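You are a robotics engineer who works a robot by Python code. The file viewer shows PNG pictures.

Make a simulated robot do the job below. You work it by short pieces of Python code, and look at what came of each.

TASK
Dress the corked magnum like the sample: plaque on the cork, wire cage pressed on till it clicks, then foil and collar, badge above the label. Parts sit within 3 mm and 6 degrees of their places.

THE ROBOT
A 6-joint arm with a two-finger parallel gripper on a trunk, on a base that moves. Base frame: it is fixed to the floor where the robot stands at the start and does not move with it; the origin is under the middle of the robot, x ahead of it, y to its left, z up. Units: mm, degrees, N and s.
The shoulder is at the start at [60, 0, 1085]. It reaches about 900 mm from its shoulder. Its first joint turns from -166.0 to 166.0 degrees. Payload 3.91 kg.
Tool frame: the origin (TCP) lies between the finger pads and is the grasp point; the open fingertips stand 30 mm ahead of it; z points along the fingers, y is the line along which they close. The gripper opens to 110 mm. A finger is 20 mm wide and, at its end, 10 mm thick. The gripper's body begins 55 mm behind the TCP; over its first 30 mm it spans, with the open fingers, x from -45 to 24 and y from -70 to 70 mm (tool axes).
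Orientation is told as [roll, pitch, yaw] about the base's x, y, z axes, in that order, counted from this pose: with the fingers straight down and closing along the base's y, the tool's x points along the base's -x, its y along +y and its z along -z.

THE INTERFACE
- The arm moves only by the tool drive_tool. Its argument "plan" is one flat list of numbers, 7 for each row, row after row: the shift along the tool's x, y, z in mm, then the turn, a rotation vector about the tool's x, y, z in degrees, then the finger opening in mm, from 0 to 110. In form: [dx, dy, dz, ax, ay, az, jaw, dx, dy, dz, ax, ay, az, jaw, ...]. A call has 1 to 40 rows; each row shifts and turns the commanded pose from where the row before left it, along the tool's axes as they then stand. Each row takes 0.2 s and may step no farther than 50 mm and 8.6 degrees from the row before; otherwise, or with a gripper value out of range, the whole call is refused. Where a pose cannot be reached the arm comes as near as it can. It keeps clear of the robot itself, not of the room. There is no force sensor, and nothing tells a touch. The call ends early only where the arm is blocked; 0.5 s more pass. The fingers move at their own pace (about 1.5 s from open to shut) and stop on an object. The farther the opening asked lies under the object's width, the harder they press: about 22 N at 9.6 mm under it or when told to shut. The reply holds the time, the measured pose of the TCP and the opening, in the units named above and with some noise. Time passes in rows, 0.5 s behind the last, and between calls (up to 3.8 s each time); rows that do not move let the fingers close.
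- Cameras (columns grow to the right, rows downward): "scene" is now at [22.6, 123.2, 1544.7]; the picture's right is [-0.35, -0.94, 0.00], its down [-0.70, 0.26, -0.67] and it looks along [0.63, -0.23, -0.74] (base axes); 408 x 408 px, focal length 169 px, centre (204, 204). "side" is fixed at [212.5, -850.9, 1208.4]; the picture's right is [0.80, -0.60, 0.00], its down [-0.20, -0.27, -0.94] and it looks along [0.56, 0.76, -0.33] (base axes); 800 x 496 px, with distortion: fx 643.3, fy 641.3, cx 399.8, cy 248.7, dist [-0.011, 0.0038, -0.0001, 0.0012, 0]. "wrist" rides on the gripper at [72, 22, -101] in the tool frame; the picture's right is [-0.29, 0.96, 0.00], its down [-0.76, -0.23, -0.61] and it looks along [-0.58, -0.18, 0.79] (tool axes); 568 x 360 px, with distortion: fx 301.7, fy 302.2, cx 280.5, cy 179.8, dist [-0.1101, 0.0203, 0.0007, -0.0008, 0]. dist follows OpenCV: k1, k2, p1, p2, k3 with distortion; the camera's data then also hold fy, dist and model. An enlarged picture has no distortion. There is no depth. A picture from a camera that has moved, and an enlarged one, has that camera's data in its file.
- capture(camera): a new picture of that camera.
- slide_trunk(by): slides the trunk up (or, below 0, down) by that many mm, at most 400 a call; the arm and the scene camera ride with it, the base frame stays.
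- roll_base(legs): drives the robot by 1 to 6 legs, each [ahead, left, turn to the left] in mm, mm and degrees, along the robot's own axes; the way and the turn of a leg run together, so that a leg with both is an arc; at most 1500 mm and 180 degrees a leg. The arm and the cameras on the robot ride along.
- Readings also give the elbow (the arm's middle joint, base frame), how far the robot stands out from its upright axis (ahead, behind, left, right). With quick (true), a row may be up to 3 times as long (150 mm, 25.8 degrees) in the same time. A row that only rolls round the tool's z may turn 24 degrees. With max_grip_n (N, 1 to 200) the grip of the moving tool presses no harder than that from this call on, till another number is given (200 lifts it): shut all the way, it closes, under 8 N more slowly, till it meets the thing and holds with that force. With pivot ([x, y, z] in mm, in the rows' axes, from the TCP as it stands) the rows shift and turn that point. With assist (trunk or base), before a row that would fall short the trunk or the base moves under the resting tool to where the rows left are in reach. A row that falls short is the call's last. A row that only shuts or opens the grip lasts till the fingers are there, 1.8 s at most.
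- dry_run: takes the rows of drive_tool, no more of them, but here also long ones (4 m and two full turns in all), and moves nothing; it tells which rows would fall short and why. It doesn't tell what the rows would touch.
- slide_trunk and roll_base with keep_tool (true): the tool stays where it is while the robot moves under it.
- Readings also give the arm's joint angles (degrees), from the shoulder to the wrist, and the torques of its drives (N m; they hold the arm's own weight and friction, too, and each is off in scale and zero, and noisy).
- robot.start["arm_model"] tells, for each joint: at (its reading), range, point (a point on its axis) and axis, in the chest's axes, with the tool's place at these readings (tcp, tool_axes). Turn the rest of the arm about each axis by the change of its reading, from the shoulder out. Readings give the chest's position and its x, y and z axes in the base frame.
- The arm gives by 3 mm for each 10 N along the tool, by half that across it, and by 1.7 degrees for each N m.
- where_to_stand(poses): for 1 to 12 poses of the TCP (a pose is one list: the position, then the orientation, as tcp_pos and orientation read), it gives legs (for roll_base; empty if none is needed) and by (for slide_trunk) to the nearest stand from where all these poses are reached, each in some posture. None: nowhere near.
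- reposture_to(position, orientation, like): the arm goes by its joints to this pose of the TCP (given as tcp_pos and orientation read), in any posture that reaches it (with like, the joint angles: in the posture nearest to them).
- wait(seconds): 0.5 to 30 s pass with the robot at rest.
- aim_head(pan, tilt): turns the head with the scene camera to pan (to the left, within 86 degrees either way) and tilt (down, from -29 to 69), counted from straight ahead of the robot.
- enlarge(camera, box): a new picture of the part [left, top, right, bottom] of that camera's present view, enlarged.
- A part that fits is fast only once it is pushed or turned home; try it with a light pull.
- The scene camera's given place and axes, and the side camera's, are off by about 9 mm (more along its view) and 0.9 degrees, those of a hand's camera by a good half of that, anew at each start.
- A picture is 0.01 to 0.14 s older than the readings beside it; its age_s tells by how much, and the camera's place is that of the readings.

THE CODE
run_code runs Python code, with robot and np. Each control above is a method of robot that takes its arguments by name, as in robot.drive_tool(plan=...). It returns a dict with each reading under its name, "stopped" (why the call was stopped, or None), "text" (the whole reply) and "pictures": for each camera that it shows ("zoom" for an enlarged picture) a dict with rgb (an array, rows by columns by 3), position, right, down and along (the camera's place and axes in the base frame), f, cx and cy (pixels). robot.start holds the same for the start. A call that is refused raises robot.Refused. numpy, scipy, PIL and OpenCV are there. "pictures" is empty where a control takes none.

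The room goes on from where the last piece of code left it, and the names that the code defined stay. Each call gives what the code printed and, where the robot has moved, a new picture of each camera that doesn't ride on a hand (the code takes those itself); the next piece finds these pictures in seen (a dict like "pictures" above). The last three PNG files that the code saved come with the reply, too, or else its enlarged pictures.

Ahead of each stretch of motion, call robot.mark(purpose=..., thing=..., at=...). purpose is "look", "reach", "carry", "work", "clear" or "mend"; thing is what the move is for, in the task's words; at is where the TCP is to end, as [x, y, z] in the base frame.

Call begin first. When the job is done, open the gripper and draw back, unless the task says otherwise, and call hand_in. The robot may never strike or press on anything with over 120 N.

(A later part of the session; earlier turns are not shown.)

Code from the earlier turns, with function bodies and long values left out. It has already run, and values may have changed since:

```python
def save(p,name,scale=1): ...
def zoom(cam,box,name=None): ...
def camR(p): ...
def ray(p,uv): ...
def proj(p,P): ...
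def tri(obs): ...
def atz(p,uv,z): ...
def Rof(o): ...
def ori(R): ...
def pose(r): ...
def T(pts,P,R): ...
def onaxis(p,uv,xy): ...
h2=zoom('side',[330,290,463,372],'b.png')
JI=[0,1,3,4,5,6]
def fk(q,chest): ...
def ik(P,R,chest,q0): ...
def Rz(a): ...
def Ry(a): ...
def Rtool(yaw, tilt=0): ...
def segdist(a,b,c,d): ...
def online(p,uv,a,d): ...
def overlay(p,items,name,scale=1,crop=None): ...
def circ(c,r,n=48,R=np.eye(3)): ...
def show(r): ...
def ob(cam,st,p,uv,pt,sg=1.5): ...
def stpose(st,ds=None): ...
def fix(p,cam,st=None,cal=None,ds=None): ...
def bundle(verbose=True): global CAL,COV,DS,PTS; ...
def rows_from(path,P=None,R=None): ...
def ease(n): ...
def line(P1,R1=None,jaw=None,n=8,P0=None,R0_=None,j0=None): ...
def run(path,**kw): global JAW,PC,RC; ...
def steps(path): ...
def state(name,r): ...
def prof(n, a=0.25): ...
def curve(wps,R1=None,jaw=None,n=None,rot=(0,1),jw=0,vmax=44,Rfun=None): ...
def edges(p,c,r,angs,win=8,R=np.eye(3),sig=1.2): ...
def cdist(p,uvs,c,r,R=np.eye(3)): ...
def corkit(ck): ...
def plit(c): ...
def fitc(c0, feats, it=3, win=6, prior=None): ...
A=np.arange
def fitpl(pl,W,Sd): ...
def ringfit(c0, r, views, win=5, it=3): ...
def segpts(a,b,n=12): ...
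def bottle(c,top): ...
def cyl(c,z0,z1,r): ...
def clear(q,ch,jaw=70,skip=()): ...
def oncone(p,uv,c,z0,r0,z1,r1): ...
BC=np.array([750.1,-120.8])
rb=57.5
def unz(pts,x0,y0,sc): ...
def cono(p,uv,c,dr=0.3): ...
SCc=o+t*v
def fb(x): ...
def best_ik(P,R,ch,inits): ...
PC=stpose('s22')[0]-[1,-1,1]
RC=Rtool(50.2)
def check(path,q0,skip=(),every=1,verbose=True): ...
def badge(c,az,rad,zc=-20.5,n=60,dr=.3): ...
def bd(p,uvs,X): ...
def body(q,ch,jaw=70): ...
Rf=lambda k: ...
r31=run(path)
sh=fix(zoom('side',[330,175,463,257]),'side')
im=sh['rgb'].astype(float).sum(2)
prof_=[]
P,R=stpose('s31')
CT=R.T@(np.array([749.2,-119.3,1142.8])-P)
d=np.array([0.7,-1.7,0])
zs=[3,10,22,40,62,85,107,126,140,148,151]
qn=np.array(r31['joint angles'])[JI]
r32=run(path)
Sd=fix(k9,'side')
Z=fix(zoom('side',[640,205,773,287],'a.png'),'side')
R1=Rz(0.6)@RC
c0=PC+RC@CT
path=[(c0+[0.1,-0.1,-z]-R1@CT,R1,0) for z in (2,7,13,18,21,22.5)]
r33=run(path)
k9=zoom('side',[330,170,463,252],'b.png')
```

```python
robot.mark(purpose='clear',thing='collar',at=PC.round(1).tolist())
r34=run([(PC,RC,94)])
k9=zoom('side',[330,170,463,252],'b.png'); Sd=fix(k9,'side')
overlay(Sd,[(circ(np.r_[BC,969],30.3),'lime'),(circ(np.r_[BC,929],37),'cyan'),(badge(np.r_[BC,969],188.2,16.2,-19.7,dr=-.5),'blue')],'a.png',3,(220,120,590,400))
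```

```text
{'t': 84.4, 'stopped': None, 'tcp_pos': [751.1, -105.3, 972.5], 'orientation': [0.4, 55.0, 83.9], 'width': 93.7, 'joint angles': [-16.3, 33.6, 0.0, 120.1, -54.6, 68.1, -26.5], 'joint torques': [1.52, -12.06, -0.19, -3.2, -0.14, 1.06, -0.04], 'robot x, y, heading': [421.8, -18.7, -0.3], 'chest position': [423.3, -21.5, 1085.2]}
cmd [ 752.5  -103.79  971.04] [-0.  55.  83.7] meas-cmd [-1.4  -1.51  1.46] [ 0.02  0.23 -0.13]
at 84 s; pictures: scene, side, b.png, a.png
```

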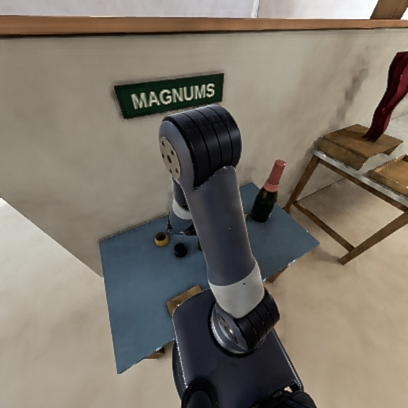

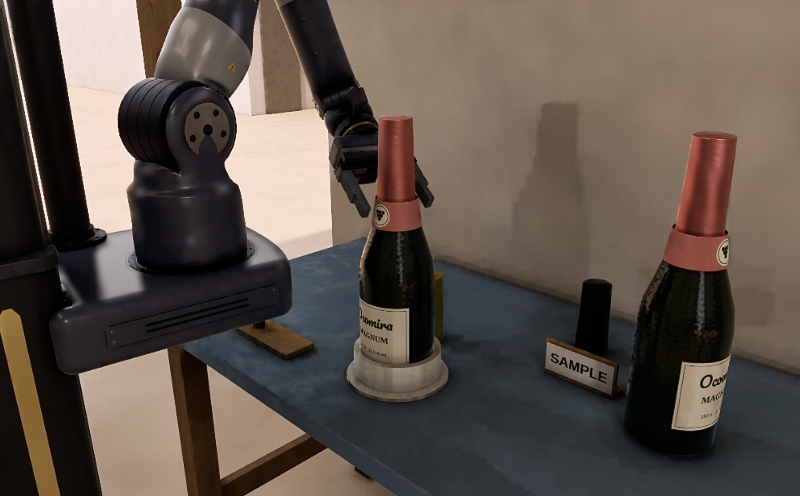

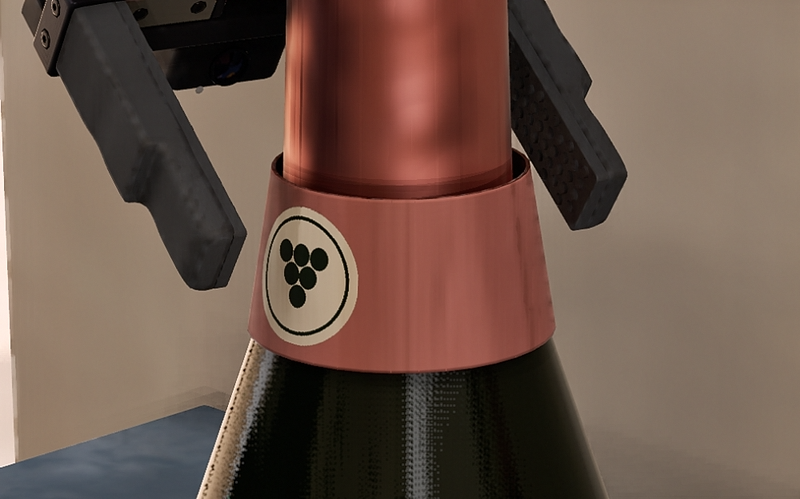

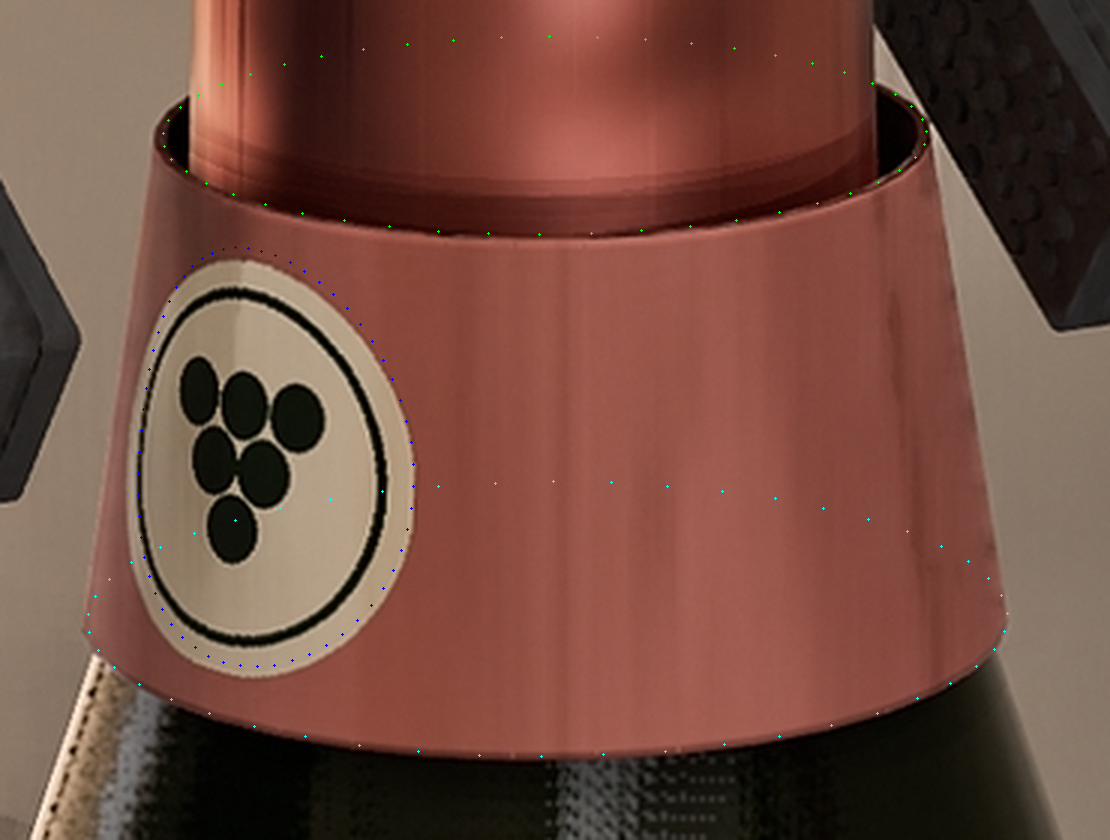

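```python
Pb=PC-140*RC[:,2]+[0,0,20]; path=line(Pb,None,110,n=6); qn=np.array(r34['joint angles'])[JI]; check(path,qn,every=2)
robot.mark(purpose='clear',thing='collar',at=Pb.round(1).tolist())
r35=run(path); w35=state('s35',r35)
e1=fix(zoom('side',[290,105,510,245]),'side'); e2=fix(zoom('side',[330,290,463,372]),'side')
it=[(circ(np.r_[BC,1082],23.3),'lime'),(circ(np.r_[BC,969],30.3),'lime'),(circ(np.r_[BC,929],37),'cyan')]
overlay(e1,it,'a.png',2,(250,0,560,499)); overlay(fix(w35,'wrist','s35'),it,'b.png',2)
print('label right edge now',oncone(e2,(475,112),BC,0,rb,1,rb),'picture change',np.abs(e2['rgb'].astype(float)-h2['rgb']).mean())
save(np.hstack([h2['rgb'][:,150:700],e2['rgb'][:,150:700]]),'c.png')
```

```text
([753.0, -95.0, 978.0], [-18.0, 33.0, 119.0, -53.0, 70.0, -27.0], np.float64(0.0), (23, 'fingers/bottle'))
([759.0, -47.0, 1021.0], [-26.0, 28.0, 114.0, -45.0, 79.0, -32.0], np.float64(0.0), (44, 'fingers/bottle'))
([764.0, 2.0, 1064.0], [-33.0, 25.0, 107.0, -40.0, 90.0, -35.0], np.float64(0.0), (82, 'fingers/bottle'))
{'t': 86.1, 'stopped': None, 'tcp_pos': [765.3, 10.6, 1070.2], 'orientation': [0.5, 55.0, 84.0], 'width': 109.7, 'joint angles': [-33.5, 24.6, 0.0, 105.9, -38.9, 91.6, -36.0], 'joint torques': [1.04, -11.8, 0.1, -4.84, -0.34, 0.96, 0.12], 'robot x, y, heading': [421.8, -18.7, -0.3], 'chest position': [423.2, -21.3, 1085.2]}
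cmd [ 765.08   10.2  1071.34] [-0.  55.  83.7] meas-cmd [ 0.22  0.4  -1.14] [ 0.03  0.29 -0.11]
cam-derived [ 766.13    9.76 1068.33] [ 0.64 54.98 84.02]
label right edge now (250.0, 818.7) picture change 4.92754509018036
at 86 s; pictures: scene, side, a.png, b.png, c.png
```

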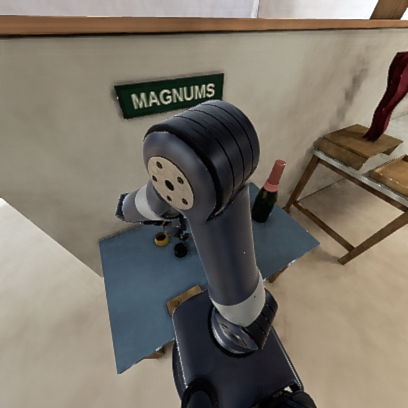

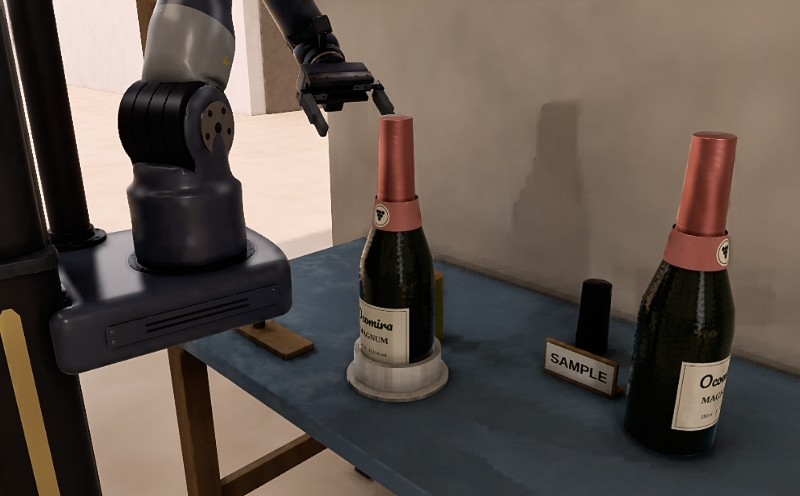

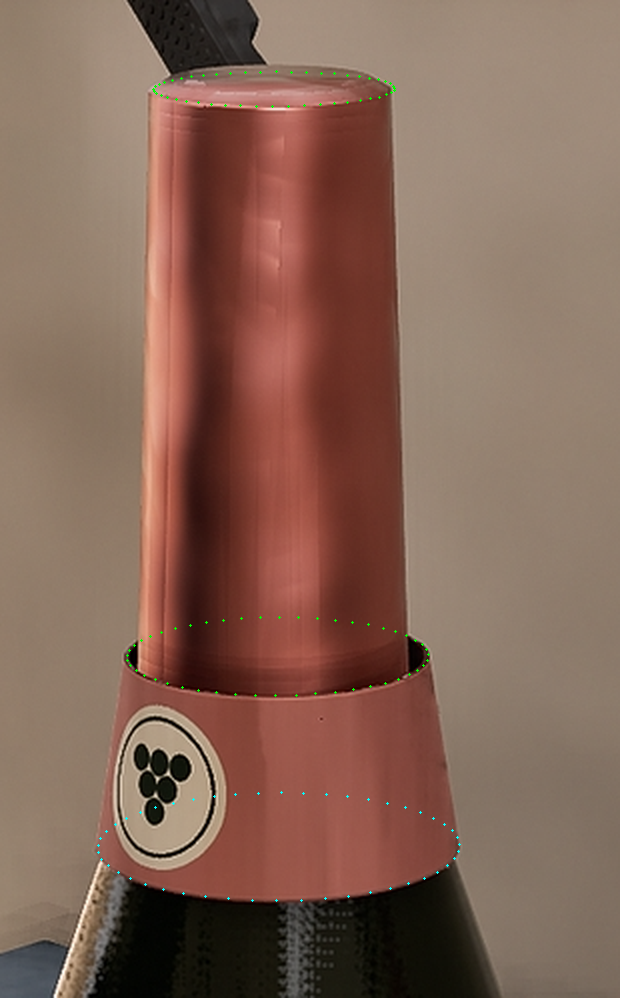

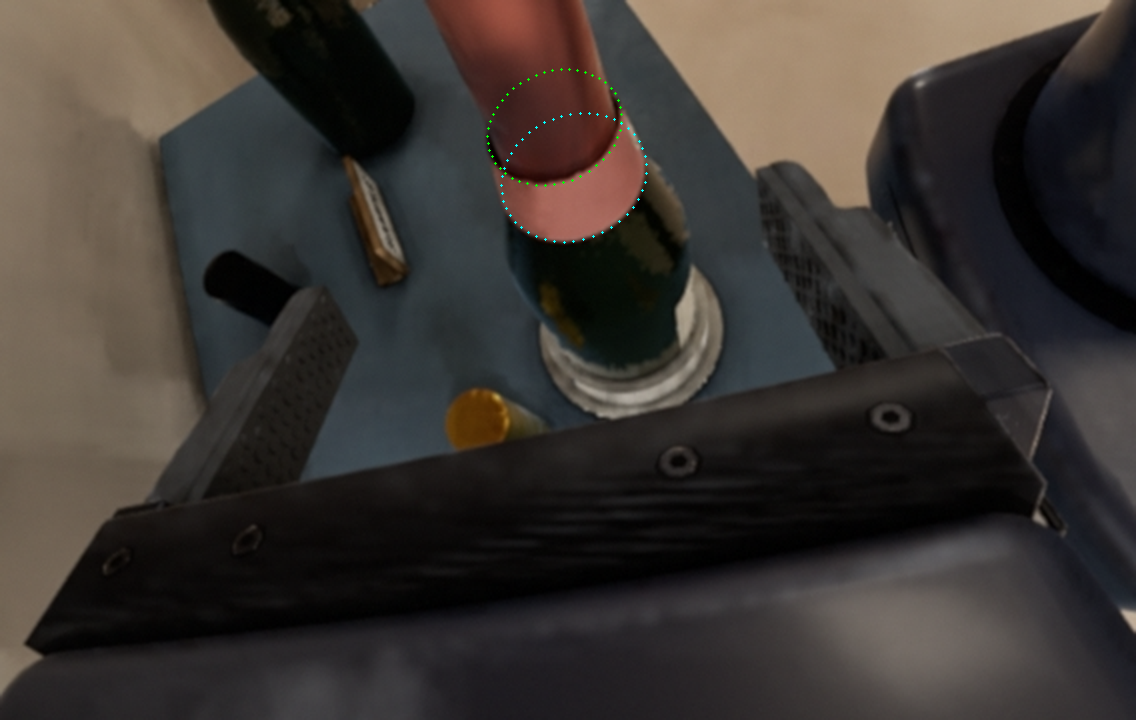

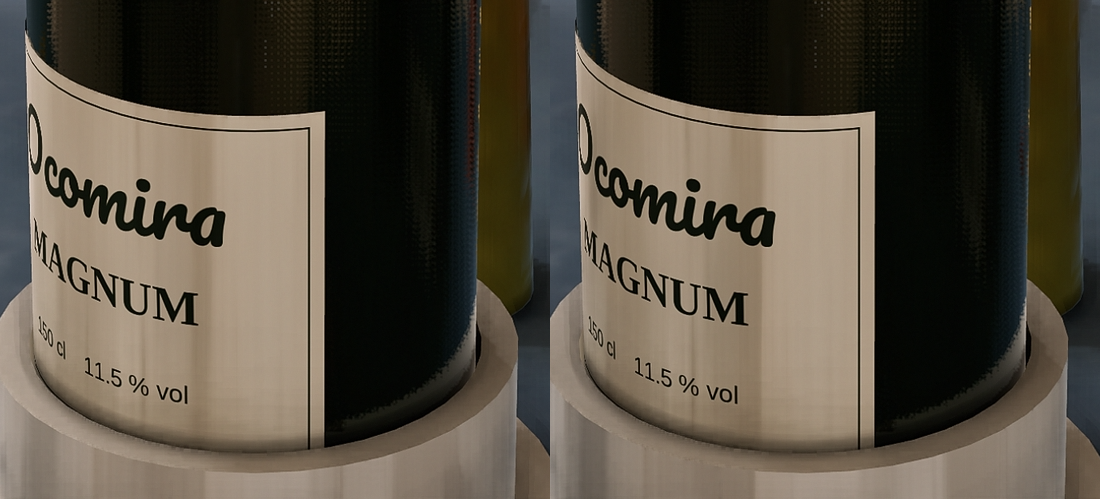

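Request:
hand_in()

```text
Handed in.
```

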